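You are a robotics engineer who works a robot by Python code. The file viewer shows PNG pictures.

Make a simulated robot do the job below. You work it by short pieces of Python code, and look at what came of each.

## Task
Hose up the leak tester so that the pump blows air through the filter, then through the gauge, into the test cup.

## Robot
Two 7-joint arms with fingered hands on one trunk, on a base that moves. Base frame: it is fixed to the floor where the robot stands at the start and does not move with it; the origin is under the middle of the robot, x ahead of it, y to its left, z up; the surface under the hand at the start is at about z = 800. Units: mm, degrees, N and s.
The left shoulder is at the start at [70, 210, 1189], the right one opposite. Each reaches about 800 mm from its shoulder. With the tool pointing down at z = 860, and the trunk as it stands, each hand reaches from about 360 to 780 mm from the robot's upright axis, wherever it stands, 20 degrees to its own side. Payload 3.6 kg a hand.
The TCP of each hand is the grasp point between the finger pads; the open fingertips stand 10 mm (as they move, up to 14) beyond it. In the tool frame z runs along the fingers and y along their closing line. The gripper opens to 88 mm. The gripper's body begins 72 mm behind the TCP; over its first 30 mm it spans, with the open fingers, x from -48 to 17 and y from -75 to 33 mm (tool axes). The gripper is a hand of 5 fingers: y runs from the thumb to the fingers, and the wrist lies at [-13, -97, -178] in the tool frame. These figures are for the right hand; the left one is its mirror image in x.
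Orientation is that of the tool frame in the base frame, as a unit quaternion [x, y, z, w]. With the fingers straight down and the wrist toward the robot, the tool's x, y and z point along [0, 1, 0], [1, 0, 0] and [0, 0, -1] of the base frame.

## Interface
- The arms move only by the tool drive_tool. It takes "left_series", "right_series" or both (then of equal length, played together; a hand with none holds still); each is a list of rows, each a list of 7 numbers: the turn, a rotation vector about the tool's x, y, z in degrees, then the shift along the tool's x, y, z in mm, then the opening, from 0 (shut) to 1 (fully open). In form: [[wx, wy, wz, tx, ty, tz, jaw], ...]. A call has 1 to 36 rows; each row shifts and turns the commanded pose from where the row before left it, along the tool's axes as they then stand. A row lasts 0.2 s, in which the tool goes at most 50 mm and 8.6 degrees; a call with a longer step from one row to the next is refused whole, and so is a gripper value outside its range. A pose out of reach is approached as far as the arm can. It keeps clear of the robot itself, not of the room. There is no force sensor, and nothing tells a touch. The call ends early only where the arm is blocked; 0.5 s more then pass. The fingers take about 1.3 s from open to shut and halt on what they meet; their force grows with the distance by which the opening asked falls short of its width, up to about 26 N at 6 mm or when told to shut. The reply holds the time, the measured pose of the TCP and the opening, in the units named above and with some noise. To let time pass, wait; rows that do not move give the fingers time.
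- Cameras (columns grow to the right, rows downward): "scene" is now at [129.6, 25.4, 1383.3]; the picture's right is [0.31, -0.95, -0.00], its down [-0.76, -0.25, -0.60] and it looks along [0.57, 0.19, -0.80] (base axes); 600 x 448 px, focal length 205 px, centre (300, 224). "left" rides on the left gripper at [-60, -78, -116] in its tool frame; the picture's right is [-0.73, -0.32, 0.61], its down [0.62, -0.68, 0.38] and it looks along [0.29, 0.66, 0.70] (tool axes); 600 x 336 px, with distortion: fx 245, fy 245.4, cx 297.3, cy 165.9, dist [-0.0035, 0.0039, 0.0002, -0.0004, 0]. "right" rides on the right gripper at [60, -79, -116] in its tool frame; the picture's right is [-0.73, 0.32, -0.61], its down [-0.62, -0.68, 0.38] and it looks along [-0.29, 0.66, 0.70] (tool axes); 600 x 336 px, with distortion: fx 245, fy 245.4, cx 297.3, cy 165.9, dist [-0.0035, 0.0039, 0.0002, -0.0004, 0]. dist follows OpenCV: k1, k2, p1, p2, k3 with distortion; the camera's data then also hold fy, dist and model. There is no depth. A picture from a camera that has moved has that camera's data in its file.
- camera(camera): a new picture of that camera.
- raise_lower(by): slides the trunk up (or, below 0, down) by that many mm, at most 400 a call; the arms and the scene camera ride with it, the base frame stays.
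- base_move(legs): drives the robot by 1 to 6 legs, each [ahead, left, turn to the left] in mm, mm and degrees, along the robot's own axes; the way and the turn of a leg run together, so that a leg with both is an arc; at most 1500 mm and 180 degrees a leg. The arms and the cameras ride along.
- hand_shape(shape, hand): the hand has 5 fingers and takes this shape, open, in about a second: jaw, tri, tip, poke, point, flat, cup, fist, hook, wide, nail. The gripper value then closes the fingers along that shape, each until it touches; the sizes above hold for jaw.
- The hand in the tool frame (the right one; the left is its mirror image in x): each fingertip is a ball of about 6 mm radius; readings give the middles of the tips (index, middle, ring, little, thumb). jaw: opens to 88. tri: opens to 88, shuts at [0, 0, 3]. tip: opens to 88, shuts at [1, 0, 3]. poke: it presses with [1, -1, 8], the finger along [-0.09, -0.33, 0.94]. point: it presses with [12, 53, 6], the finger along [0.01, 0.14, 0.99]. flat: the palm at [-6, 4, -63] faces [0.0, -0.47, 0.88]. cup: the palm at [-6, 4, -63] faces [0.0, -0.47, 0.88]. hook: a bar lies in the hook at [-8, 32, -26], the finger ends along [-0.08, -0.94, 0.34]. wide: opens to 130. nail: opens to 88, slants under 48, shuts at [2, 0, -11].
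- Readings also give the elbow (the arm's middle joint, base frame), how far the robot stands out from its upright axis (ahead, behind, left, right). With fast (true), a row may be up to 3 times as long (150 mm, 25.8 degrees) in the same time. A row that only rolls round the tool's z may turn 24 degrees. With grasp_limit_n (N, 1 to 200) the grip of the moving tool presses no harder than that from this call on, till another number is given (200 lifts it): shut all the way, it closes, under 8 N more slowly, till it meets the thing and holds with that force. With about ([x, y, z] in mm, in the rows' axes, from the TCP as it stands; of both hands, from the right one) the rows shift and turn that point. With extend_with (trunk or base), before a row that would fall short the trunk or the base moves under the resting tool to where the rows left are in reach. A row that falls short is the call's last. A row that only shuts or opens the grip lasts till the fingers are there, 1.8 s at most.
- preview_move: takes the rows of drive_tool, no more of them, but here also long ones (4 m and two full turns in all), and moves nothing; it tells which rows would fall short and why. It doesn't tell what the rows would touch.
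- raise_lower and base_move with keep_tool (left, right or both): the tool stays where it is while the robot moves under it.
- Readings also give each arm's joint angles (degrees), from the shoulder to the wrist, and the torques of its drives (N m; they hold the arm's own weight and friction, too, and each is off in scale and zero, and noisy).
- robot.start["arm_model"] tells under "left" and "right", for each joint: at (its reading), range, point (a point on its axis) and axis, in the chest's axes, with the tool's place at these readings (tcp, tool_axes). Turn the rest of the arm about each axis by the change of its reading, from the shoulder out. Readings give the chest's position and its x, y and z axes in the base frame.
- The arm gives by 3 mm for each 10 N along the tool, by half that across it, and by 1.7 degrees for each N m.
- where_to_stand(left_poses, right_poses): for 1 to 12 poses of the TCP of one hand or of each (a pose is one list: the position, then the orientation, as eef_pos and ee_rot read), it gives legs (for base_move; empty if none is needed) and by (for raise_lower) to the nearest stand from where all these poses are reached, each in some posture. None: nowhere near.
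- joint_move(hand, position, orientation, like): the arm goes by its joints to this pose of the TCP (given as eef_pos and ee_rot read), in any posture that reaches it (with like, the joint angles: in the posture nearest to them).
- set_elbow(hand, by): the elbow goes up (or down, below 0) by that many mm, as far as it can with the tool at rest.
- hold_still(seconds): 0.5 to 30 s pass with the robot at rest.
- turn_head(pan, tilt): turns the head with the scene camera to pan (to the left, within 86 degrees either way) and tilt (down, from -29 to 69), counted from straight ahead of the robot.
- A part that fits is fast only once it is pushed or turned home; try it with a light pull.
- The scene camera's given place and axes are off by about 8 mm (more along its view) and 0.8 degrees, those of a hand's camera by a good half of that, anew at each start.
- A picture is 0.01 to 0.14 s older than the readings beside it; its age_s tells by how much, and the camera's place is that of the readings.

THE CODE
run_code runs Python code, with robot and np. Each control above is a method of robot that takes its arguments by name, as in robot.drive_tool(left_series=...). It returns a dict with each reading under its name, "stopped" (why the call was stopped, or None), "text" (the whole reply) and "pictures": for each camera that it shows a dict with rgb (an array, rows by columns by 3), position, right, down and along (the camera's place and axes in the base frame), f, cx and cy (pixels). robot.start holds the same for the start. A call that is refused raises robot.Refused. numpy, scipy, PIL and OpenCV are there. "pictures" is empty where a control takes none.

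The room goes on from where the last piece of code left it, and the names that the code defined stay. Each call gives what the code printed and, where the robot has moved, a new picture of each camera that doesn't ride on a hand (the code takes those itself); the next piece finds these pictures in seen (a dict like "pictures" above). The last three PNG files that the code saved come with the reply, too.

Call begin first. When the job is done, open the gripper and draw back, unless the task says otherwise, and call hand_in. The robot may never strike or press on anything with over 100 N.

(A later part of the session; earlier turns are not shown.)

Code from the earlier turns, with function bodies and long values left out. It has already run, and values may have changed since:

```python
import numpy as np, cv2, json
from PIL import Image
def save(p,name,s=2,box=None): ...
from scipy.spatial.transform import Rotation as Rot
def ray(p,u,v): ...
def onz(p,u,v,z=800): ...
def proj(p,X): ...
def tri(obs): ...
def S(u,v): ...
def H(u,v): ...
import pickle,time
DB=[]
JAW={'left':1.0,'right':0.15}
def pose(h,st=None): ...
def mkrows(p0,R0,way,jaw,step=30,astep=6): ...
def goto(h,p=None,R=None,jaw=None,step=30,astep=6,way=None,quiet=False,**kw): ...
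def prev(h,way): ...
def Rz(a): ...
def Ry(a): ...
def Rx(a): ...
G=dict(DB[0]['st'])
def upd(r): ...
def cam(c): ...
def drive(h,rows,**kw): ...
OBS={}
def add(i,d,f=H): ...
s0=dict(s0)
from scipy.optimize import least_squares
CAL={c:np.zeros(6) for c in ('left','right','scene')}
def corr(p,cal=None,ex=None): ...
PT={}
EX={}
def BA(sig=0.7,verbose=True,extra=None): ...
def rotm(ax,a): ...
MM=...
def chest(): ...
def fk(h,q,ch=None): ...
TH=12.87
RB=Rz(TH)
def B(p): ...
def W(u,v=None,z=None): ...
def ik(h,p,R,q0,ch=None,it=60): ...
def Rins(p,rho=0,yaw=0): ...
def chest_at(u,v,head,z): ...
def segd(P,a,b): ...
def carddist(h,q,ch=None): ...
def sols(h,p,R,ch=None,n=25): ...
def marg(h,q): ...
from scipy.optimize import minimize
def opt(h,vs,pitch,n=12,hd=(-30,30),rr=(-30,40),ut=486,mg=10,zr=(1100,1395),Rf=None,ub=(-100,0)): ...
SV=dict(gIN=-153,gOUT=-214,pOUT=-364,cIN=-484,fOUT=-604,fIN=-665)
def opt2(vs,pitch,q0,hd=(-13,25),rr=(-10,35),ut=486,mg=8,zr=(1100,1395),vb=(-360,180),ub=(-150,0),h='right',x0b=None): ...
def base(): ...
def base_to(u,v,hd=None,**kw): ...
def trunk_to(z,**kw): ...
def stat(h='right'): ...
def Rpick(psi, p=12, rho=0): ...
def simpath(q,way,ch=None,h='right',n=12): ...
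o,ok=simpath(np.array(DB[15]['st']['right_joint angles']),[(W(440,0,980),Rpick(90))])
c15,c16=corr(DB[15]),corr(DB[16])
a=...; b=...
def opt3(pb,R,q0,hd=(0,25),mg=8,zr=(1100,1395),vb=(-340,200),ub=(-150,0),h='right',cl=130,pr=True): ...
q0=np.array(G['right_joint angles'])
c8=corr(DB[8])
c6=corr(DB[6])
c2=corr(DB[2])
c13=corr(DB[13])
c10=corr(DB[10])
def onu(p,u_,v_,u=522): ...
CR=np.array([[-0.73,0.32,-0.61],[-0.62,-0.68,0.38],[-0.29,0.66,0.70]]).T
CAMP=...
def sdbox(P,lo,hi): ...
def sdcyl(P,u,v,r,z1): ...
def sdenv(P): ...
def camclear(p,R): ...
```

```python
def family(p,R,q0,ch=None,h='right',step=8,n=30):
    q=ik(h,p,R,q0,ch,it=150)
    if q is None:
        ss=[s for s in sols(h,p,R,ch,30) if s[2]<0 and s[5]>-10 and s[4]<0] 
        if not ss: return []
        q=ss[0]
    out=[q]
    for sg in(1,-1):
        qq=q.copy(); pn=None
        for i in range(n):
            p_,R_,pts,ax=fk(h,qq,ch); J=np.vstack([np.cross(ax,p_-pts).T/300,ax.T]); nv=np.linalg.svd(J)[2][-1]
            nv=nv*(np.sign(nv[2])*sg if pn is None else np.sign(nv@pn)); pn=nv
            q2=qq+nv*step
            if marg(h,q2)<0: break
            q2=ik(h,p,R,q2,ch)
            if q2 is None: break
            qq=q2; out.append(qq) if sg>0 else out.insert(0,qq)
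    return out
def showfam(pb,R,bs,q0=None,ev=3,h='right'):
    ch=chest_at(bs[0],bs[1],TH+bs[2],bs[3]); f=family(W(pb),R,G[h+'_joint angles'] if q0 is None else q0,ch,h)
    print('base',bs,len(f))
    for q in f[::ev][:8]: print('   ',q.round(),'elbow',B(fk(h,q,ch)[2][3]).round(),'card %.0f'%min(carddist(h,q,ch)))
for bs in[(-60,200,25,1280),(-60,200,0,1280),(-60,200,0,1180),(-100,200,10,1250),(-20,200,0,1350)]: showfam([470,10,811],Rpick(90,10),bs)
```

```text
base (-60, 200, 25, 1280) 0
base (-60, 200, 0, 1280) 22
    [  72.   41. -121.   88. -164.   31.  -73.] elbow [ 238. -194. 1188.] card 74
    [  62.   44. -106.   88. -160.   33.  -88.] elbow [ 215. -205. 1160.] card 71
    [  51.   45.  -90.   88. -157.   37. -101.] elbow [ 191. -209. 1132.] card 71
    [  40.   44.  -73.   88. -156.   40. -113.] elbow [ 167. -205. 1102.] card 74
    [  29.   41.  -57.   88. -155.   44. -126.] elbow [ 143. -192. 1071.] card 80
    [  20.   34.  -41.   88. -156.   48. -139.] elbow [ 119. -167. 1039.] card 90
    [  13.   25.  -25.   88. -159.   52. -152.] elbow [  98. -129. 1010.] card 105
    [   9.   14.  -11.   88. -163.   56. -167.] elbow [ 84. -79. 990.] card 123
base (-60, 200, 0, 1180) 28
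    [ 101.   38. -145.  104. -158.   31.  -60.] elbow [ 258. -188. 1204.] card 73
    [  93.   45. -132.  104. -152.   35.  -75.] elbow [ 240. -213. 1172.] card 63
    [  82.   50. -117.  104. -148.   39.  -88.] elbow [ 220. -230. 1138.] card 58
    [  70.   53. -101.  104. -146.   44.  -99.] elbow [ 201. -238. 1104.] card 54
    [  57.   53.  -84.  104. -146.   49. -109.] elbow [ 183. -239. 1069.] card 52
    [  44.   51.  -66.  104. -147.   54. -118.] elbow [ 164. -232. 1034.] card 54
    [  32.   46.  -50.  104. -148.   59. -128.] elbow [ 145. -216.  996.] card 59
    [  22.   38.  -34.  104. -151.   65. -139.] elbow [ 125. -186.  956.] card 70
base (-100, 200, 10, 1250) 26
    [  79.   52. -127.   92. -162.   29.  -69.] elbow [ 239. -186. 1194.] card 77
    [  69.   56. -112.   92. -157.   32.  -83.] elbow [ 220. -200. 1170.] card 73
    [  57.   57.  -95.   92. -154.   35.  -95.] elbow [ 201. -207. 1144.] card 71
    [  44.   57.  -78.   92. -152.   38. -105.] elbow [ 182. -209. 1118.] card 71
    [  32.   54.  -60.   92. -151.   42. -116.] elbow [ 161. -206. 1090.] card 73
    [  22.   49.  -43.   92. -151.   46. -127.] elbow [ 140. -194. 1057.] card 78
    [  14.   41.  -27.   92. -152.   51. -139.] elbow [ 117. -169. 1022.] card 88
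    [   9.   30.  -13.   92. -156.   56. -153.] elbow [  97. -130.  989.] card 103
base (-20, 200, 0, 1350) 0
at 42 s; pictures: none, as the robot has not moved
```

```python
def opt4(pb,R,q0,hd=(-25,25),mg=8,zr=(1100,1395),vb=(-340,320),ub=(-150,0),h='right',j6=(15,73),b0=None):
    lo,hi=MM[h]['rng'].T; lo=lo+mg; hi=hi-mg; lo[5],hi[5]=j6; lo[3]=35
    bl=np.r_[lo,ub[0]/5,vb[0]/5,hd[0],zr[0]/5,0]; bh=np.r_[hi,ub[1]/5,vb[1]/5,hd[1],zr[1]/5,200]
    def ch(x): return chest_at(x[7]*5,x[8]*5,TH+x[9],x[10]*5)
    def eq(x):
        p_,R_,_,_=fk(h,x[:7],ch(x)); return np.r_[(p_-W(pb))/5,Rot.from_matrix(R@R_.T).as_rotvec(degrees=True)]
    def iq(x): return np.r_[np.array(carddist(h,x[:7],ch(x)))-x[11],np.hypot(x[7]*5-195,x[8]*5-480)-340]
    b0=b0 or (-60,200,0,1280)
    x0=np.clip(np.r_[q0,b0[0]/5,b0[1]/5,b0[2],b0[3]/5,50],bl,bh)
    s=minimize(lambda x:-x[11],x0,method='SLSQP',bounds=list(zip(bl,bh)),constraints=[dict(type='eq',fun=eq),dict(type='ineq',fun=iq)],options=dict(maxiter=150))
    x=s.x
    print('ok' if np.abs(eq(x)).max()<.2 else 'FAIL','card %.0f'%min(carddist(h,x[:7],ch(x))),'q',x[:7].round(),'base',np.array([x[7]*5,x[8]*5,x[9],x[10]*5]).round(),'elbow',B(fk(h,x[:7],ch(x))[2][3]).round(),'wrist',B(fk(h,x[:7],ch(x))[2][5]).round())
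    return x
for u in (449,494):
  for hd in((-25,25),(-10,0),(0,10)):
    opt4([u,10,811],Rpick(90,10),[62,44,-106,88,-160,33,-88],hd=hd)
    opt4([u,10,811],Rpick(90,10),[13,25,-25,88,-159,52,-152],hd=hd)
```

```text
ok card 133 q [  55.   28.  -95.   46.  -99.   15. -164.] base [-118.  318.  -10. 1328.] elbow [ 121.  -57. 1162.] wrist [352. -33. 984.]
ok card 131 q [   9.   47.  -31.   56. -123.   18. -163.] base [-150.  287.   21. 1375.] elbow [ 120.  -63. 1160.] wrist [352. -33. 984.]
ok card 133 q [  55.   28.  -95.   46.  -99.   15. -164.] base [-119.  318.  -10. 1327.] elbow [ 121.  -57. 1162.] wrist [352. -33. 984.]
ok card 132 q [  40.   35.  -73.   48. -113.   15. -164.] base [-113.  311.   -1. 1366.] elbow [ 124.  -58. 1166.] wrist [352. -33. 984.]
ok card 133 q [  51.   38.  -88.   48.  -99.   15. -164.] base [-149.  318.    0. 1326.] elbow [ 121.  -57. 1162.] wrist [352. -33. 984.]
ok card 132 q [  25.   46.  -55.   54. -116.   15. -164.] base [-120.  320.    9. 1371.] elbow [ 127.  -58. 1169.] wrist [352. -33. 984.]
ok card 130 q [  45.   41.  -80.   46. -101.   15. -164.] base [-127.  300.    7. 1336.] elbow [ 167.  -57. 1163.] wrist [397. -33. 984.]
ok card 130 q [  26.   52.  -56.   55. -108.   15. -164.] base [-112.  320.   15. 1346.] elbow [ 169.  -57. 1166.] wrist [397. -33. 984.]
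ok card 130 q [  55.   26.  -95.   41.  -96.   15. -164.] base [-106.  289.   -5. 1329.] elbow [ 166.  -57. 1161.] wrist [397. -33. 984.]
ok card 128 q [  51.   39.  -85.   50. -102.   18. -163.] base [-112.  320.   -0. 1309.] elbow [ 158.  -60. 1151.] wrist [397. -33. 984.]
ok card 130 q [  45.   41.  -80.   46. -101.   15. -164.] base [-127.  300.    7. 1336.] elbow [ 167.  -57. 1163.] wrist [397. -33. 984.]
ok card 130 q [  39.   35.  -68.   41. -111.   15. -164.] base [-125.  266.    9. 1368.] elbow [ 170.  -57. 1167.] wrist [397. -33. 984.]
at 42 s; pictures: none, as the robot has not moved
```

```python
for bs in[(-130,270,5,1300),(-130,270,15,1300)]: showfam([470,10,811],Rpick(90,10),bs,q0=[45,41,-80,46,-101,15,-164])
goto('right',W(440,60,1060),Rpick(90,10)); stat()
base_to(-130,270); base_to(-130,270,5); trunk_to(1300); stat(); stat('left')
print(prev('right',[(W(470,20,950),Rpick(90,10)),(W(470,10,811),Rpick(90,10))]))
```

```text
base (-130, 270, 5, 1300) 23
    [  72.   42. -128.   66. -161.   10.  -71.] elbow [ 198. -101. 1208.] card 117
    [  68.   44. -120.   66. -149.   12.  -89.] elbow [ 187. -109. 1197.] card 115
    [  62.   46. -108.   66. -140.   15. -106.] elbow [ 174. -116. 1182.] card 113
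    [  54.   47.  -93.   66. -134.   19. -121.] elbow [ 158. -121. 1162.] card 111
    [  44.   46.  -75.   66. -133.   24. -134.] elbow [ 140. -120. 1138.] card 112
    [  35.   43.  -58.   66. -134.   30. -145.] elbow [ 122. -113. 1112.] card 114
    [  27.   38.  -40.   66. -137.   36. -156.] elbow [ 106.  -96. 1085.] card 120
    [  22.   30.  -22.   66. -142.   42. -167.] elbow [  92.  -68. 1059.] card 128
base (-130, 270, 15, 1300) 22
    [  60.   60. -111.   75. -163.   15.  -79.] elbow [ 200. -120. 1203.] card 110
    [  52.   61.  -98.   75. -153.   16.  -94.] elbow [ 187. -126. 1190.] card 108
    [  43.   61.  -83.   75. -146.   19. -108.] elbow [ 172. -130. 1174.] card 108
    [  32.   59.  -67.   75. -141.   22. -121.] elbow [ 156. -131. 1155.] card 107
    [  22.   56.  -50.   75. -138.   26. -133.] elbow [ 139. -127. 1132.] card 110
    [  14.   50.  -33.   75. -137.   32. -146.] elbow [ 119. -116. 1104.] card 113
    [   8.   42.  -16.   75. -139.   38. -158.] elbow [ 101.  -93. 1074.] card 121
    [   6.   32.   -1.   75. -143.   45. -171.] elbow [  88.  -57. 1044.] card 131
right at [ 413.2  156.6 1060.3] err [-2.4  0.1  0.3] ang 0.4 open 34.9 q [102.6, 63.1, -114.0, 136.5, -135.0, 76.9, -69.7]
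right tcp [ 437.7   60.6 1060.3] q [ 103.   63. -114.  136. -135.   77.  -70.] elbow [ 349. -270. 1301.] wrist [ 339.   15. 1233.] card 202 230 open 34.9
base [-128.8  270.1   24.7] chest z 1276.3
base [-127.1  270.2    5.5] chest z 1277.2
chest [-181.1, 235.1, 1300.5] None
right tcp [ 343.1   99.  1082.8] q [ 103.   63. -114.  136. -135.   77.  -70.] elbow [ 147. -180. 1325.] wrist [ 234.   91. 1257.] card 299 325 open 34.9
left tcp [ 203.8  480.5 1283.6] q [ -3. 117.  38. 142. 108. -59.  43.] elbow [ -69.  752. 1454.] wrist [ 113.  523. 1463.] card 831 814 open 88.1
every row is in reach
right fingertips at the last pose, as now bent (base frame): [[477.0, 127.0, 810.0], [481.0, 114.0, 807.0], [456.0, 86.0, 854.0], [458.0, 75.0, 857.0], [432.0, 110.0, 809.0]]
at 51 s; pictures: scene
```

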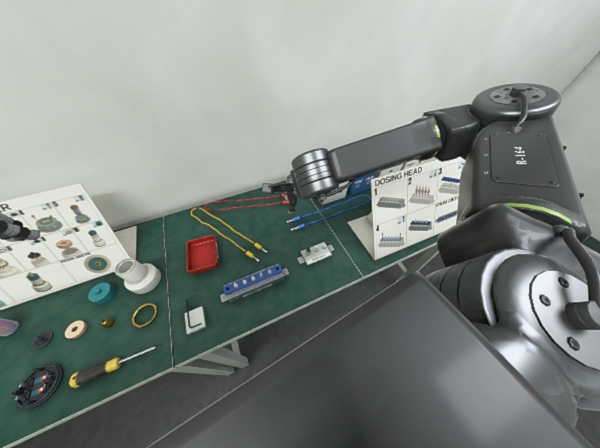

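```python
P=10
goto('right',W(470,20,960),Rpick(90,P),jaw=0.35); stat(); a=cam('right')
goto('right',W(494,30,890),Rpick(90,P)); stat(); b=cam('right'); save(b,'a.png')
goto('right',W(494,10,845),Rpick(90,P)); stat(); c=cam('right'); save(c,'b.png')
print(a['id'],b['id'],c['id'],G['right_fingertips'])
```

```text
right at [453.4 122.  959.9] err [-0.3 -2.2 -0.1] ang 0.2 open 31.4 q [90.9, 58.4, -122.9, 94.1, -130.3, 28.7, -105.9]
right tcp [469.2  17.9 959.9] q [  91.   58. -123.   94. -130.   29. -106.] elbow [ 166. -164. 1290.] wrist [ 370.  -23. 1135.] card 154 287 open 31.4
right at [473.7 141.9 889.4] err [-1.2  2.6 -0.6] ang 0.5 open 31.4 q [79.2, 48.4, -120.2, 78.2, -133.9, 20.6, -102.2]
right tcp [493.4  32.8 889.4] q [  79.   48. -120.   78. -134.   21. -102.] elbow [ 197. -125. 1247.] wrist [ 396.  -12. 1064.] card 134 238 open 31.4
right at [481.8 119.2 847. ] err [ 2.4 -0.6  2. ] ang 0.4 open 31.4 q [72.5, 45.7, -119.3, 68.6, -135.3, 14.5, -102.2]
right tcp [496.2   8.9 847. ] q [  72.   46. -119.   69. -135.   14. -102.] elbow [ 197. -114. 1219.] wrist [ 396.  -32. 1021.] card 113 221 open 31.4
17 18 19 [[6.3, 20.4, 3.0], [-6.6, 21.7, 3.1], [-20.8, -5.8, -47.0], [-30.1, -6.8, -51.7], [-0.2, -22.2, 1.7]]
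at 55 s; pictures: scene, a.png, b.png
```

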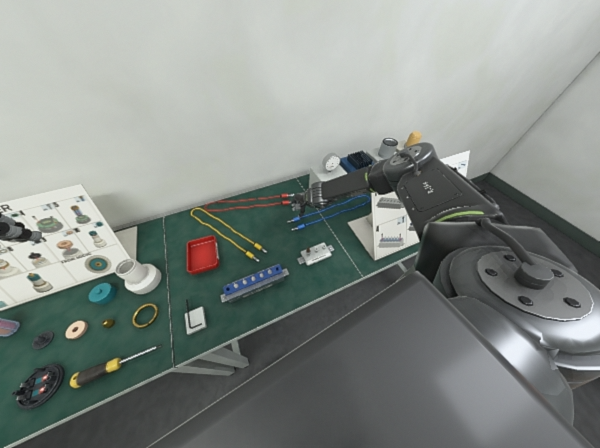

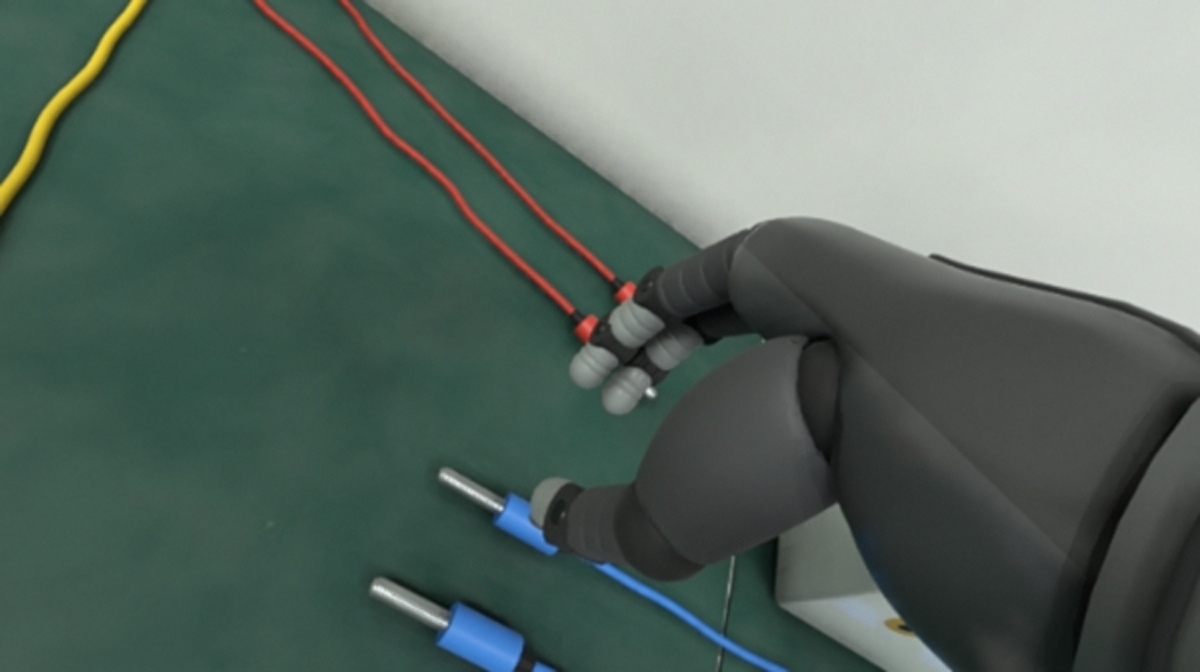

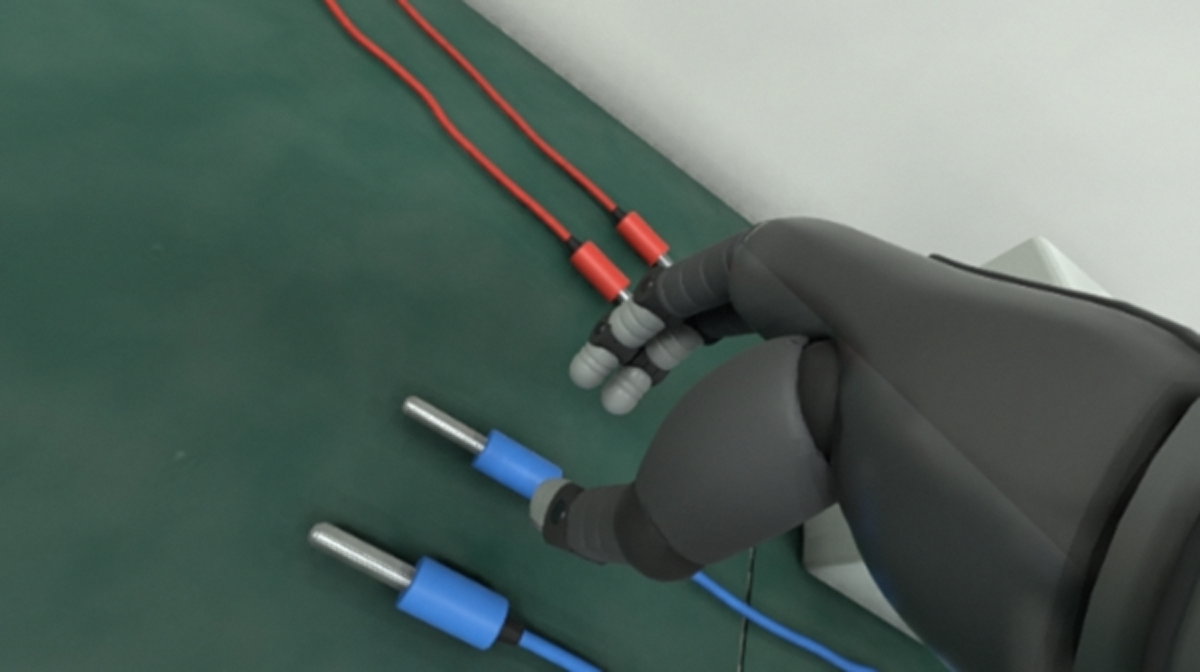

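```python
from scipy.ndimage import map_coordinates, gaussian_filter
def projv(p,X):
    X=np.asarray(X,float)-p['position']; z=X@p['along']; x=X@p['right']/z; y=X@p['down']/z
    if 'dist' in p:
        k1,k2,p1,p2,k3=p['dist']; r2=x*x+y*y; f=1+k1*r2+k2*r2*r2
        x,y=x*f+2*p1*x*y+p2*(r2+2*x*x),y*f+p1*(r2+2*y*y)+2*p2*x*y
    return np.stack([p['cx']+p['f']*x,p['cy']+p.get('fy',p['f'])*y],-1)
DIM=dict(L=26.,R=8.,PL=30.,PR=3.5)
def silh(cpos,F,a,D=None):
    # silhouette points (3D), a second point a bit outward, and kind (0 sleeve side,1 sleeve ends,2 pin side,3 pin tip)
    D=D or DIM; w=cpos-F; wa=w@a; wp=w-wa*a; d=np.linalg.norm(wp); e1=wp/d; e2=np.cross(a,e1)
    X=[];N=[];K=[]
    for sg in(1,-1):
        for r,ts,k in((D['R'],-np.linspace(.08,.92,12)*D['L'],0),(D['PR'],np.linspace(.2,.85,12)*D['PL'],2)):
            c=r/d; n=c*e1+sg*np.sqrt(1-c*c)*e2
            for t in ts: X.append(F+t*a+r*n);N.append(n);K.append(k)
    for t,sg in((0,1),(-D['L'],-1)):
        far=(wa-t)*sg>0
        for ph in np.radians([-62,-50,-38,38,50,62]):
            n=(-1 if far else 1)*np.cos(ph)*e1+np.sin(ph)*e2
            X.append(F+t*a+D['R']*n);N.append(sg*a);K.append(1)
    for s in(-.6,0,.6): X.append(F+D['PL']*a+s*e2);N.append(a);K.append(3)
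    return np.array(X),np.array(N),np.array(K)
def score(p,col):
    im=p['rgb'].astype(float);R,Gc,Bc=im[...,0],im[...,1],im[...,2]
    s={'blue':Bc-(R+Gc)/2,'red':R-(Gc+Bc)/2,'yellow':(R+Gc)/2-Bc}[col]
    return s,(R+Gc+Bc)/3
def normals2d(p,X,N,K,a):
    u=projv(p,X); n=projv(p,X+.2*N)-u; t=projv(p,X+.2*a)-u; t/=np.linalg.norm(t,axis=1)[:,None]
    side=(K==0)|(K==2); n[side]-=(n[side]*t[side]).sum(1)[:,None]*t[side]
    return u,n/np.linalg.norm(n,axis=1)[:,None]
def edges(p,F,a,col,rad=3,mask=None,pin=True):
    X,N,K=silh(p['position'],F,a); u,n=normals2d(p,X,N,K,a); sc,lum=score(p,col); E=[]
    ts=np.arange(-rad-2.5,rad+2.51,.25); Hh,Ww=sc.shape
    for j in range(len(X)):
        if K[j]>=2 and not pin: continue
        pts=u[j]+ts[:,None]*n[j]
        if pts.min()<1 or pts[:,0].max()>Ww-2 or pts[:,1].max()>Hh-2: continue
        if mask is not None and mask(u[j],K[j]): continue
        im=sc if K[j]<2 else lum
        v=map_coordinates(im,[pts[:,1],pts[:,0]],order=3 if False else 1)
        g=-np.gradient(gaussian_filter(v,2.5))*4
        if K[j]>=2: g=g*(1 if pin is True else -1)
        i=np.argmax(g[10:-10])+10
        if i in(10,len(ts)-11) or g[i]<(14 if K[j]<2 else 10): continue
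        dd=(g[i-1]-g[i+1])/(2*(g[i-1]-2*g[i]+g[i+1])+1e-9)
        E.append((j,u[j]+(ts[i]+.25*dd)*n[j],n[j],K[j]))
    return E
def axis(az,el): az,el=np.radians([az,el]); return RB@np.array([np.cos(az)*np.cos(el),np.sin(az)*np.cos(el),np.sin(el)])
def eres(p,E,F,a,D=None):
    if not E: return np.zeros(0)
    X,_,_=silh(p['position'],F,a,D); u=projv(p,X[[e[0] for e in E]])
    return np.array([(u[i]-e[1])@e[2]*(1 if e[3]<2 else .6) for i,e in enumerate(E)])
def overlay(p,plugs,name,s=8,box=None,E=None,pts=None,half=45):
    if box is None:
        c=projv(p,plugs[0][0]).round().astype(int); box=(max(c[0]-half-15,0),max(c[1]-half,0),c[0]+half+15,c[1]+half)
    im=cv2.resize(p['rgb'][box[1]:box[3],box[0]:box[2]],None,fx=s,fy=s,interpolation=cv2.INTER_CUBIC).copy()
    T=lambda u:tuple(((np.array(u)-box[:2]+.5)*s).round().astype(int).tolist())
    for F,a in plugs:
        for u in projv(p,silh(p['position'],F,a)[0]): cv2.circle(im,T(u),2,(255,0,255),-1)
    for e in E or []: cv2.circle(im,T(e[1]),2,(0,255,0),-1)
    for X in (pts if pts is not None else []): cv2.drawMarker(im,T(projv(p,X)),(255,128,0),cv2.MARKER_CROSS,10,1)
    if name: Image.fromarray(im).save(name)
    return im
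def fitplug(ids,x0,col,prior=None,dims=False,its=(5,3,2),**kw):
    x=np.array(x0,float); Ps=[corr(DB[i]) for i in ids]
    for rad in its:
        Es=[edges(p,W(x[:3]),axis(*x[3:5]),col,rad,**kw) for p in Ps]
        def f(y):
            D=dict(zip(('L','R','PL','PR'),y[5:])) if dims else None
            r=np.concatenate([eres(p,E,W(y[:3]),axis(*y[3:5]),D) for p,E in zip(Ps,Es)])/.5
            return np.r_[r,prior(y) if prior else [],(y[:5]-x[:5])*.02]
        s=least_squares(f,np.r_[x[:5],[DIM[k] for k in('L','R','PL','PR')]] if dims else x[:5],loss='cauchy',f_scale=1.5); x=s.x
    print('fit',np.round(x,2),'n',[len(E) for E in Es],'med res %.2f'%(np.median(np.abs(s.fun))*.5))
    return x,Es
x2,Es=fitplug([15,16,17,18,19],[449,26,809,90,0],'blue',dims=True)
x1,Es1=fitplug([15,16,17,18,19],[494,26,809,90,0],'blue',dims=True)
overlay(corr(DB[19]),[(W(x2[:3]),axis(*x2[3:5])),(W(x1[:3]),axis(*x1[3:5]))],'a.png',E=Es[-1]+Es1[-1],box=(145,185,325,335),s=6)
overlay(corr(DB[17]),[(W(x2[:3]),axis(*x2[3:5])),(W(x1[:3]),axis(*x1[3:5]))],'b.png',E=Es[2]+Es1[2],s=8)
```

```text
code25:16: RuntimeWarning: invalid value encountered in sqrt
  c=r/d; n=c*e1+sg*np.sqrt(1-c*c)*e2
fit [448.9  27.7 812.2  89.6   1.5  25.7   7.1  30.1   2.7] n [57, 59, 50, 27, 30] med res 0.24
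fit [492.8  27.5 812.2  91.8   6.7  27.1   7.   30.7   2.5] n [60, 50, 57, 33, 24] med res 0.19
at 55 s; pictures: a.png, b.png
```

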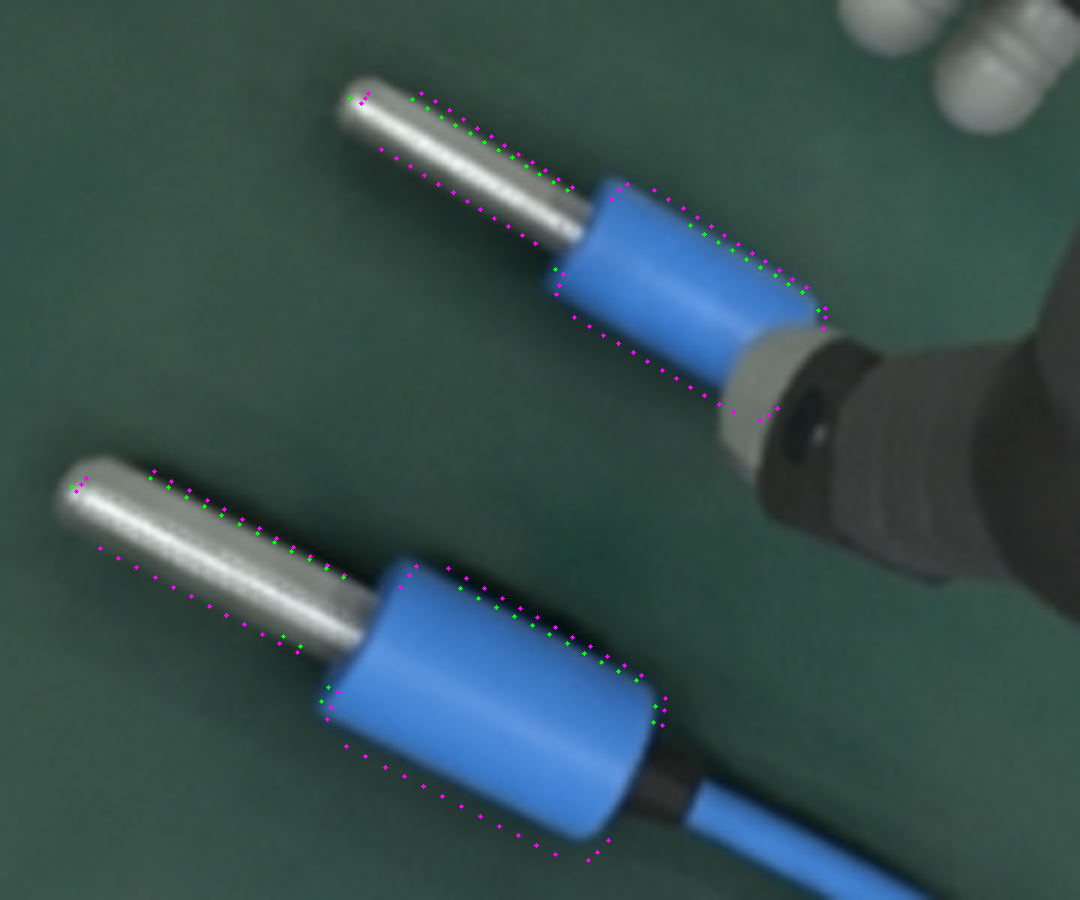

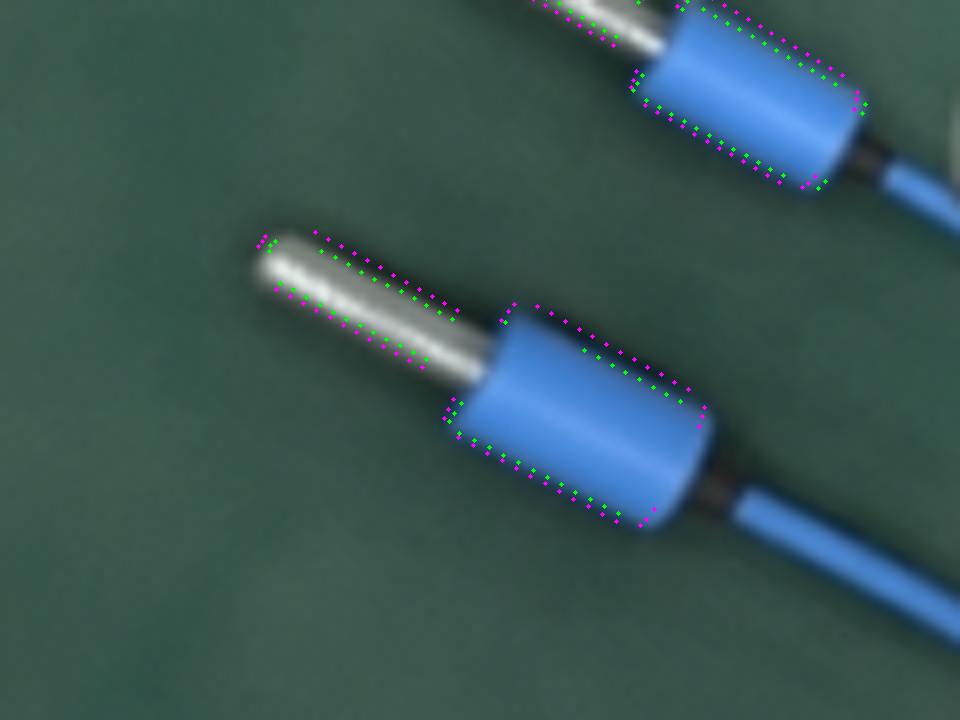

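```python
DIM.update(L=26,R=7.3,PL=30.3,PR=2.9)
def tipsW(p,h=None):
    h=h or p['cam']; t,R=pose(h,p['st']); return np.array(p['st'][h+'_fingertips'])@R.T+t
def tipov(p,name,h=None,box=(240,150,360,290),s=7):
    q=corr(p); im=overlay(q,[],None,s,box)
    for X in tipsW(p,h)[[0,1,4]]:
        u=(projv(q,X)-box[:2]+.5)*s; r=6*245/((X-q['position'])@q['along'])*s
        cv2.circle(im,tuple(u.round().astype(int).tolist()),int(r),(255,0,255),1)
    if name: Image.fromarray(im).save(name)
    return im
im1=tipov(DB[19],None)
ids=[]
goto('right',W(470,20,900),Rpick(60,P),jaw=0.8); stat(); a=cam('right'); im2=tipov(a,None,box=(240,130,360,330),s=5)
goto('right',W(440,60,900),Rpick(30,P),jaw=0.1); stat(); b=cam('right'); im3=tipov(b,None)
Image.fromarray(np.hstack([im1,im3])).save('a.png'); Image.fromarray(im2).save('b.png'); save(b,'c.png')
print(a['id'],b['id'])
```

```text
right at [452.8 125.1 898.3] err [-0.9  0.9 -1.7] ang 0.3 open 68.5 q [70.8, 52.2, -105.4, 91.0, -149.5, 52.6, -71.1]
right tcp [469.3  21.1 898.3] q [  71.   52. -105.   91. -150.   53.  -71.] elbow [ 178. -141. 1223.] wrist [ 362.   30. 1072.] card 158 232 open 68.5
right at [415.4 155.3 901.1] err [-0.2 -1.2  1.1] ang 0.4 open 8.1 q [74.1, 40.6, -109.9, 92.8, -141.3, 79.3, -40.2]
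right tcp [439.6  58.9 901.1] q [  74.   41. -110.   93. -141.   79.  -40.] elbow [ 216.  -89. 1223.] wrist [ 353.  123. 1075.] card 203 219 open 8.1
20 21
at 58 s; pictures: scene, a.png, b.png, c.png
```

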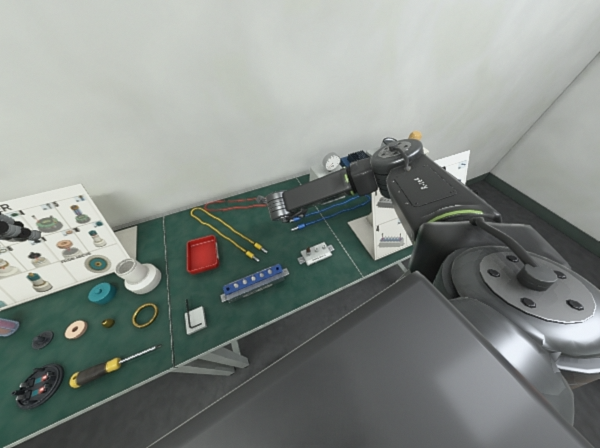

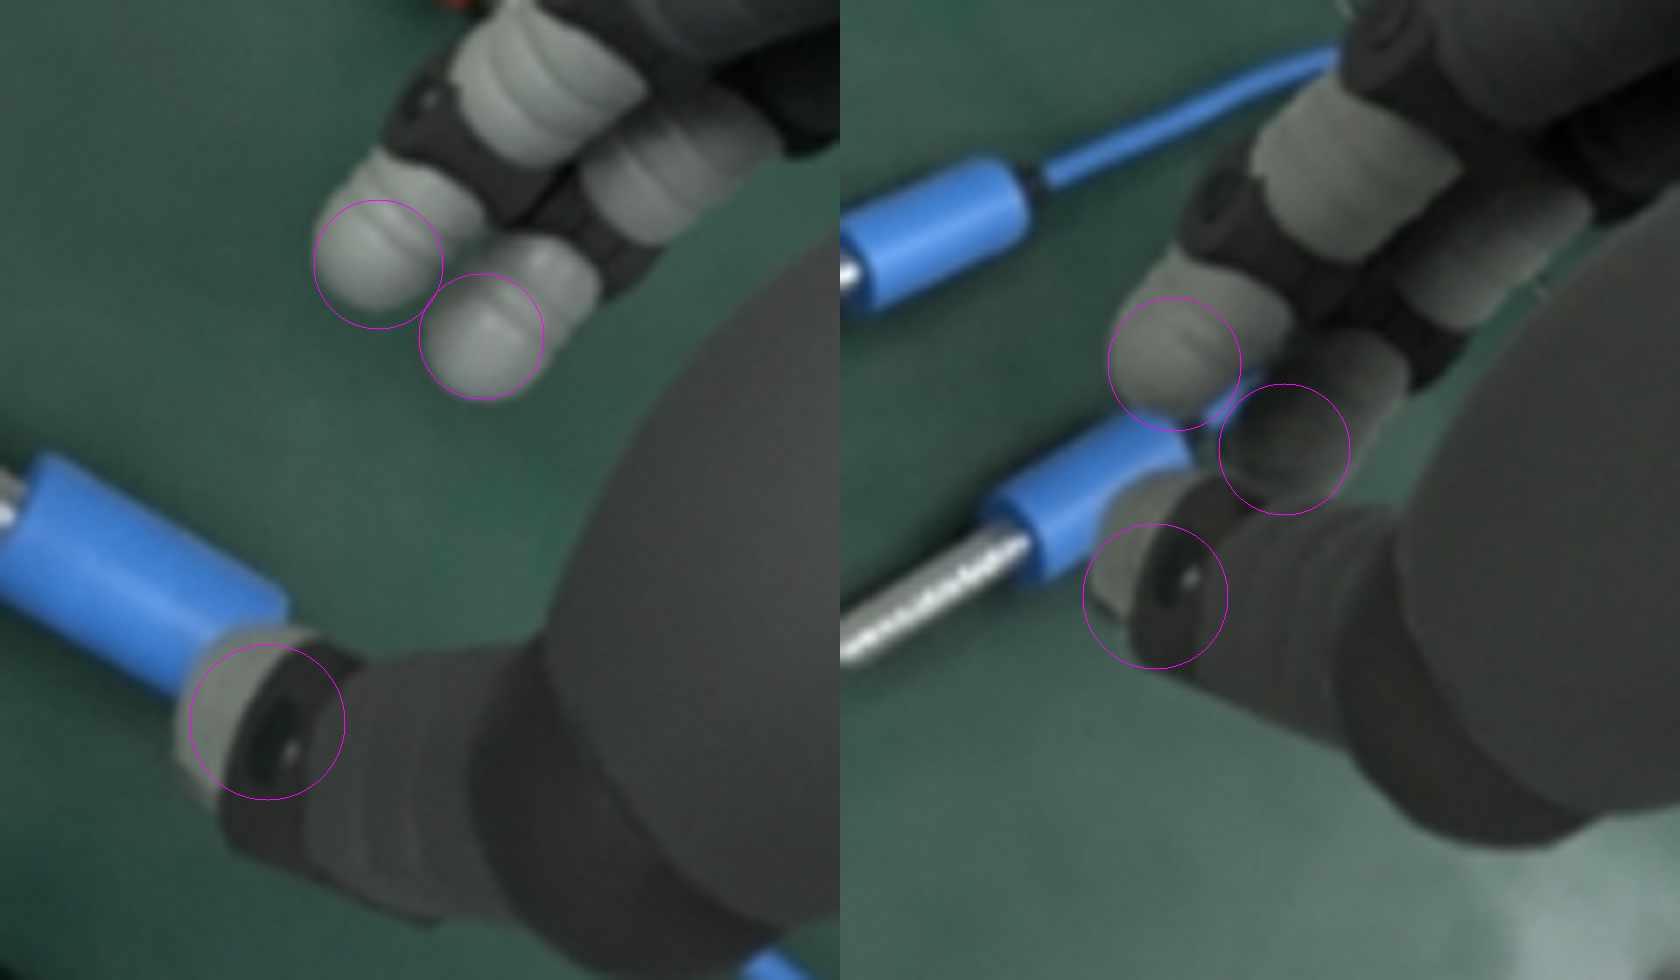

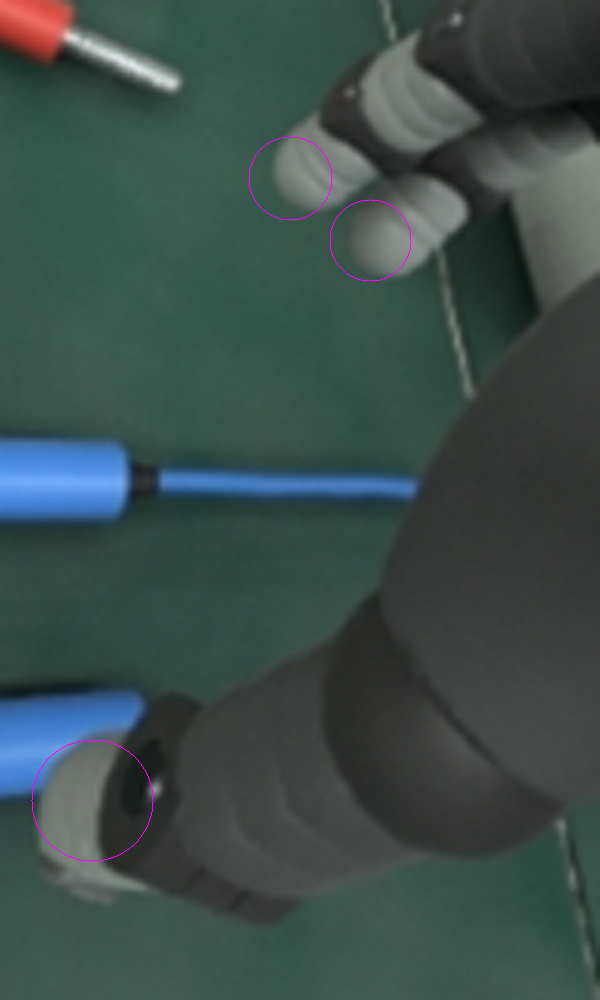

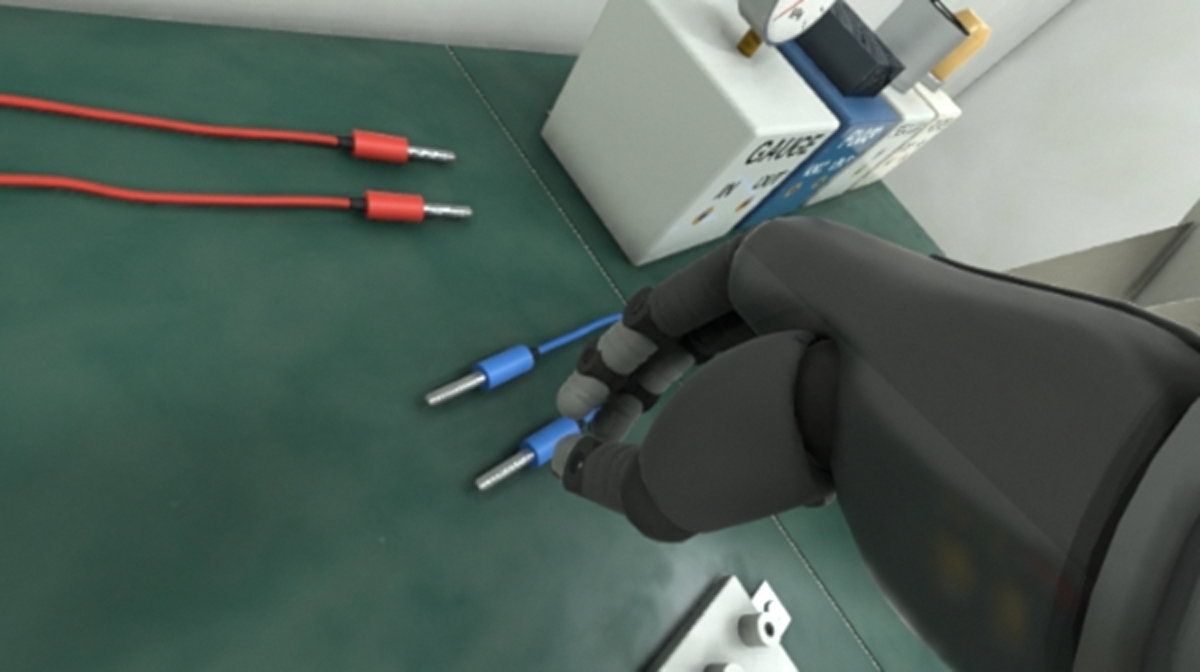

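```python
add(21,dict(gIN=(703,215),gOUT=(744,205),gTL=(757,134),gBL=(638,264),gTR=(839,125),gBLb=(541,132),vac=(793,191)))
add(16,dict(gOUT=(816,566),gBR=(795,594)))
add(15,dict(vac=(756,578),pOUT=(804,595),cIN=(891,626)))
add(18,dict(gBL=(777,602)))
def blob(p,u,r=6):
    # centre of the brass ring near u
    x0,y0=int(round(u[0])),int(round(u[1])); im=p['rgb'][max(y0-r,0):y0+r+1,max(x0-r,0):x0+r+1].astype(float)
    s=im[...,0]-im[...,2]; s=s-np.median(np.r_[s[0],s[-1],s[:,0],s[:,-1]]); s=np.clip(s-.25*s.max(),0,None)
    yy,xx=np.mgrid[:s.shape[0],:s.shape[1]]
    return (max(x0-r,0)+(s*xx).sum()/s.sum(),max(y0-r,0)+(s*yy).sum()/s.sum())
PL_={'b1':['blue',[494,27,810,90,0],[15,16,17,18,19,20,21,1,7]],'b2':['blue',[449,27,810,90,0],[15,16,17,18,19,20,21,1,7]],'r1':['red',[641,-4,810,-100,0],[15,16,17,20,21,6,1,7]],'r2':['red',[599,10,810,-105,0],[15,16,17,20,21,6,1,7]]}
c21=corr(DB[21])
for k,(f_,t_) in {'r1':((408,152),(455,157)),'r2':((423,209),(472,212))}.items():
    F=B(onz(c21,*H(*f_),810));T=B(onz(c21,*H(*t_),810)); PL_[k][1]=[*F,np.degrees(np.arctan2(T[1]-F[1],T[0]-F[0])),0]; print(k,PL_[k][1])
def standid(p): 
    s=p.get('st',{}).get('robot x, y, heading',[0,0,0]); return (round(s[0]/20),round(s[1]/20),round(s[2]/3))
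def handmask(p):
    # fingers: discard edges close to the finger balls or thumb
    if 'st' not in p or p['cam']+'_fingertips' not in p['st'] or p['id']<15: return None
    T=projv(corr(p),tipsW(p)[[0,1,4]])
    return lambda u,k: np.linalg.norm(T-u,axis=1).min()<15 or (u[0]>T[2,0] and abs(u[1]-T[2,1])<25) or (u[0]>T[0,0]+10 and u[1]<T[2,1] and u[1]>T[0,1]-1.0*(u[0]-T[0,0])-25)
def BA2(rad):
    ims=sorted({i for o in OBS.values() for i in o if DB[i]['cam']!='scene'}|{i for v in PL_.values() for i in v[2]})
    keys=[k for k,o in OBS.items() if sum(i in ims for i in o)>1]
    pk=list(PL_)
    Es={(k,i):edges(corr(DB[i],ex=EX.get(i)),W(PL_[k][1][:3]),axis(*PL_[k][1][3:5]),PL_[k][0],rad,mask=handmask(DB[i])) for k in pk for i in PL_[k][2]}
    x0=np.concatenate([CAL['left'],CAL['right']]+[EX.get(i,np.zeros(6)) for i in ims]+[PT[k] if k in PT else tri([(corr(DB[i]),*uv) for i,uv in OBS[k].items()])[0] for k in keys]+[PL_[k][1] for k in pk]+[[DIM[k] for k in('L','R','PL','PR')]])
    n1=12+6*len(ims); n2=n1+3*len(keys)
    def f(x,det=False):
        cal={'left':x[:6],'right':x[6:12]}; ex={i:x[12+6*j:18+6*j] for j,i in enumerate(ims)}
        Pp={i:corr(DB[i],cal[DB[i]['cam']],ex[i]) for i in ims}
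        X={k:x[n1+3*j:n1+3*j+3] for j,k in enumerate(keys)}; Y={k:x[n2+5*j:n2+5*j+5] for j,k in enumerate(pk)}; D=dict(zip(('L','R','PL','PR'),x[-4:]))
        if det: return cal,ex,X,Y,D
        res=[(projv(Pp[i],X[k])-uv)/.6 for k in keys for i,uv in OBS[k].items() if i in ims]
        res+=[eres(Pp[i],E,W(Y[k][:3]),axis(*Y[k][3:]),D)/1.0 for (k,i),E in Es.items()]
        res+=[cal[c]/np.array([4,4,5,.5,.5,.5]) for c in cal]+[ex[i]/np.array([.5,.5,.5,.12,.12,.12]) for i in ims]
        res+=[[Y[k][4]/1.5,(Y[k][2]-Y['b1'][2])/.3] for k in pk]
        return np.concatenate(res)
    s=least_squares(f,x0,loss='soft_l1',f_scale=1.5,max_nfev=15,x_scale='jac')
    cal,ex,X,Y,D=f(s.x,True); CAL.update(cal);EX.update(ex);PT.update(X)
    for k in pk: PL_[k][1]=list(Y[k])
    cov=np.linalg.inv(s.jac.T@s.jac)
    with np.printoptions(precision=2):
        print(cal,np.sqrt(np.diag(cov))[6:12],D); print(Y)
    return s,ex,keys
EX={}
t0=time.time(); BA2(4); s,ex,keys=BA2(2.5); print(time.time()-t0)
with np.printoptions(precision=2):
    for i in ex: print(i,ex[i])
for k in keys: print(k,B(PT[k]))
```

```text
r1 [np.float64(639.195097028234), np.float64(-7.523398729767052), np.float64(810.0), np.float64(-103.91265304217009), 0]
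r2 [np.float64(597.4708569506397), np.float64(4.940862095987512), np.float64(810.0), np.float64(-105.55715638811103), 0]
{'left': array([-1.99, -6.38,  4.13,  0.49,  0.09, -0.25]), 'right': array([0.59, 0.63, 6.92, 0.25, 0.32, 0.02])} [1.79 1.87 2.62 0.17 0.14 0.11] {'L': np.float64(27.645864016026522), 'R': np.float64(6.870287439971203), 'PL': np.float64(29.83926842591356), 'PR': np.float64(2.2043671944706005)}
{'b1': array([493.29,  27.44, 806.51,  90.12,   0.78]), 'b2': array([449.  ,  27.18, 806.52,  89.47,  -0.15]), 'r1': array([ 639.09,   -5.89,  806.6 , -105.91,   -0.3 ]), 'r2': array([ 596.83,    6.5 ,  806.5 , -106.61,    0.18])}
{'left': array([-2.1 , -6.81,  4.64,  0.45,  0.12, -0.23]), 'right': array([0.37, 0.64, 7.37, 0.25, 0.34, 0.02])} [1.79 1.89 2.64 0.17 0.13 0.11] {'L': np.float64(27.65611256021848), 'R': np.float64(6.87713188158105), 'PL': np.float64(29.848029971097453), 'PR': np.float64(2.3119023460526873)}
{'b1': array([493.61,  27.49, 806.13,  89.96,   1.43]), 'b2': array([449.24,  27.23, 806.14,  89.34,  -0.09]), 'r1': array([ 639.47,   -5.95,  806.21, -106.2 ,   -0.21]), 'r2': array([ 597.1 ,    6.46,  806.14, -106.66,    0.13])}
65.37832260131836
1 [ 0.06  0.14  0.04 -0.07  0.04  0.04]
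2 [ 0.03 -0.    0.04 -0.    0.04  0.01]
6 [ 0.07 -0.06  0.11  0.03  0.06  0.05]
7 [-0.09 -0.21 -0.    0.1  -0.03 -0.05]
8 [ 0.02  0.09 -0.11 -0.02 -0.   -0.06]
15 [ 0.25  0.22  0.22 -0.08  0.17  0.03]
16 [-0.22 -0.05 -0.25  0.05 -0.07 -0.02]
17 [-0.41 -0.42  0.06  0.05 -0.07  0.18]
18 [-0.26 -0.16  0.05  0.02 -0.03  0.02]
19 [ 0.51  0.59 -0.33 -0.08  0.04 -0.12]
20 [-0.02 -0.41  0.71  0.06  0.01 -0.02]
21 [ 0.07  0.26 -0.3  -0.03 -0.09 -0.03]
gIN [ 521.8 -154.4  849.3]
gOUT [ 521.7 -215.   848.3]
vac [ 521.3 -303.4  848.6]
gTL [ 523.1 -123.1  921.4]
gBL [ 522.6 -124.   801.9]
gTR [ 523.8 -247.8  920.9]
gTLb [ 650.9 -123.8  921.5]
pOUT [ 521.4 -364.3  848.5]
gBR [ 523.5 -246.6  797.6]
gTRb [ 652.7 -247.4  919.8]
footL [ 390.  -176.7  800.6]
cIN [ 521.1 -483.3  848.4]
dial [ 575.  -184.8  971. ]
at 58 s; pictures: none, as the robot has not moved
```

```python
DIM.update(L=27.5,R=6.95,PL=30,PR=2.5)
def fine(p,R,h='right',tol=.6,n=3,**kw):
    for i in range(n):
        ok=goto(h,p,R,quiet=True,**kw)
        p1,R1=pose(h); e=np.linalg.norm(p1-p); ae=Rot.from_matrix(R.T@R1).magnitude()*57.3
        if not ok or (e<tol and ae<.35): break
    print('fine',B(p1),'err',B(p1-p),'ang %.2f'%ae,'open',G[h+'_opening'])
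    return ok
goto('right',W(493.5,11,880),Rpick(90,P),jaw=0.35); stat()
fine(W(493.5,11,830),Rpick(90,P)); a=cam('right')
x,E=fitplug([a['id']],PL_['b1'][1],'blue',prior=lambda y:[(y[2]-806.5)/.2,y[4]/.3],mask=handmask(a),its=(3,2))
fine(W(493.5,11,815),Rpick(90,P),step=10); stat(); b=cam('right')
x,E=fitplug([b['id']],PL_['b1'][1],'blue',prior=lambda y:[(y[2]-806.5)/.2,y[4]/.3],mask=handmask(b),its=(3,2))
overlay(corr(b),[(W(x[:3]),axis(*x[3:5]))],'a.png',E=E[0])
```

```text
right at [478.8 121.7 879.7] err [ 0.1  1.1 -0.3] ang 0.4 open 30.0 q [80.1, 49.0, -123.4, 76.2, -132.3, 17.3, -103.4]
right tcp [493.9  12.  879.7] q [  80.   49. -123.   76. -132.   17. -103.] elbow [ 195. -129. 1244.] wrist [ 395.  -33. 1054.] card 117 237 open 30.0
fine [494.6  10.7 830.7] err [ 1.1 -0.3  0.7] ang 0.22 open 30.0
fit [493.5  27.7 806.5  88.   -0. ] n [50] med res 0.27
fine [492.8  10.8 814.1] err [-0.7 -0.2 -0.9] ang 0.33 open 30.0
right tcp [492.8  10.8 814.1] q [  68.   43. -119.   63. -136.   11. -101.] elbow [ 200. -101. 1196.] wrist [395. -34. 988.] card 113 207 open 30.0
fit [493.6  26.3 806.5  87.8  -0. ] n [48] med res 0.29
at 66 s; pictures: scene, a.png
```

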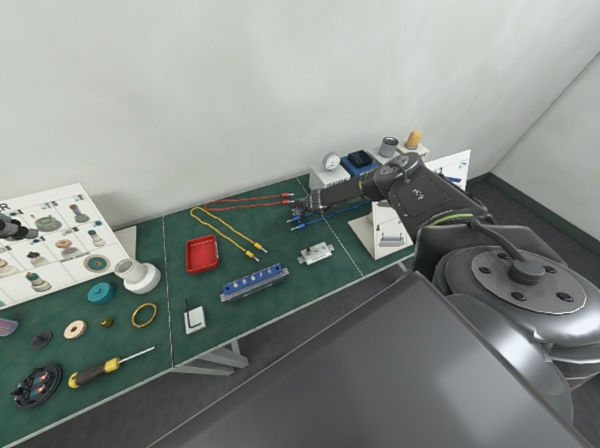

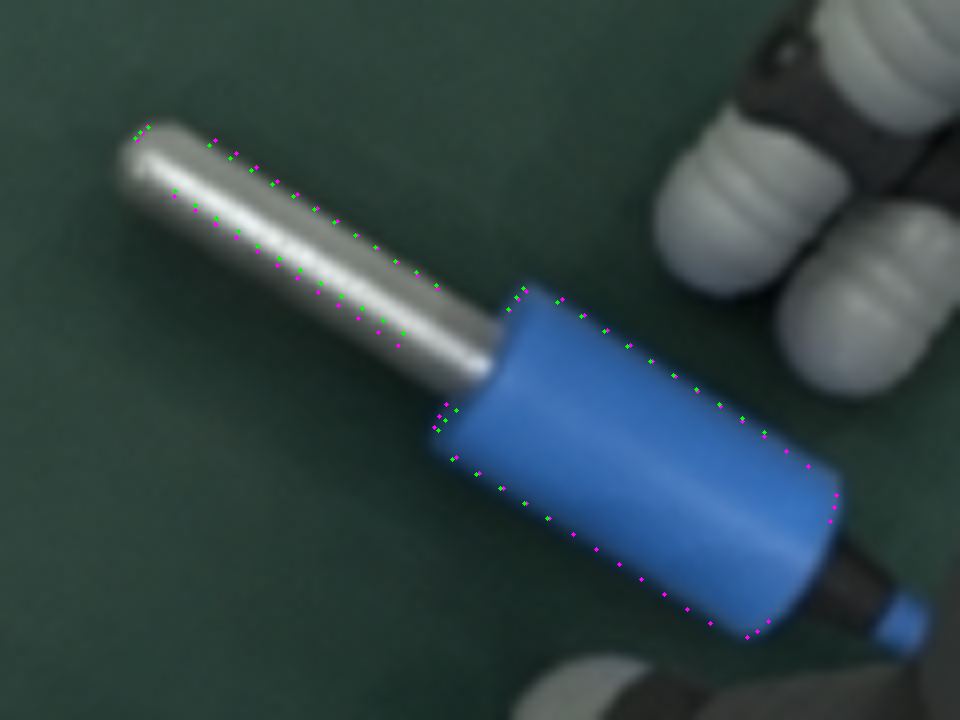

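```python
goto('right',W(493.5,10.3,810.3),Rpick(89.5,P),step=5); stat()
r=drive('right',[[0,0,0,0,0,0,0.0]],grasp_limit_n=8); JAW['right']=0.0; print(G['right_opening'],G['right_fingertips'],B(pose('right')[0]))
r=drive('right',[[0,0,0,0,0,0,0.0]]*2,grasp_limit_n=200); print(G['right_opening'],G['right_fingertips'],B(pose('right')[0]))
a=cam('right')
p_,R_=pose('right'); goto('right',p_+[0,0,30],R_,step=8); print(G['right_opening'],G['right_fingertips'])
b=cam('right')
Image.fromarray(np.hstack([overlay(q,[],None,6,(210,155,340,275)) for q in(a,b)])).save('a.png')
```

```text
right at [478.9 119.3 811.3] err [ 0.1 -0.7  1. ] ang 0.5 open 30.2 q [67.4, 42.4, -117.6, 62.0, -137.6, 11.7, -100.5]
right tcp [493.4   9.6 811.3] q [  67.   42. -118.   62. -138.   12. -100.] elbow [ 198. -100. 1192.] wrist [395. -32. 986.] card 114 207 open 30.2
9.0 [[7.7, 9.0, 4.4], [-8.0, 10.0, 2.9], [-21.0, -5.9, -49.1], [-30.2, -7.0, -54.4], [-0.1, -12.1, 1.3]] [493.2  10.  811. ]
5.0 [[7.9, 8.6, 3.4], [-8.6, 8.9, 2.9], [-20.9, -4.5, -55.0], [-31.0, -4.7, -58.9], [-1.4, -9.4, 1.8]] [494.4   9.5 810.8]
right at [479.  119.7 840.4] err [-0.9  0.3 -0.4] ang 0.2 open 0.7 q [72.0, 46.0, -118.5, 69.2, -136.4, 15.3, -101.6]
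0.7 [[7.2, -3.4, 0.7], [-3.4, 7.8, 2.1], [-20.8, -2.8, -54.7], [-31.0, -4.7, -58.9], [-0.8, 2.3, -0.6]]
at 72 s; pictures: scene, a.png
```

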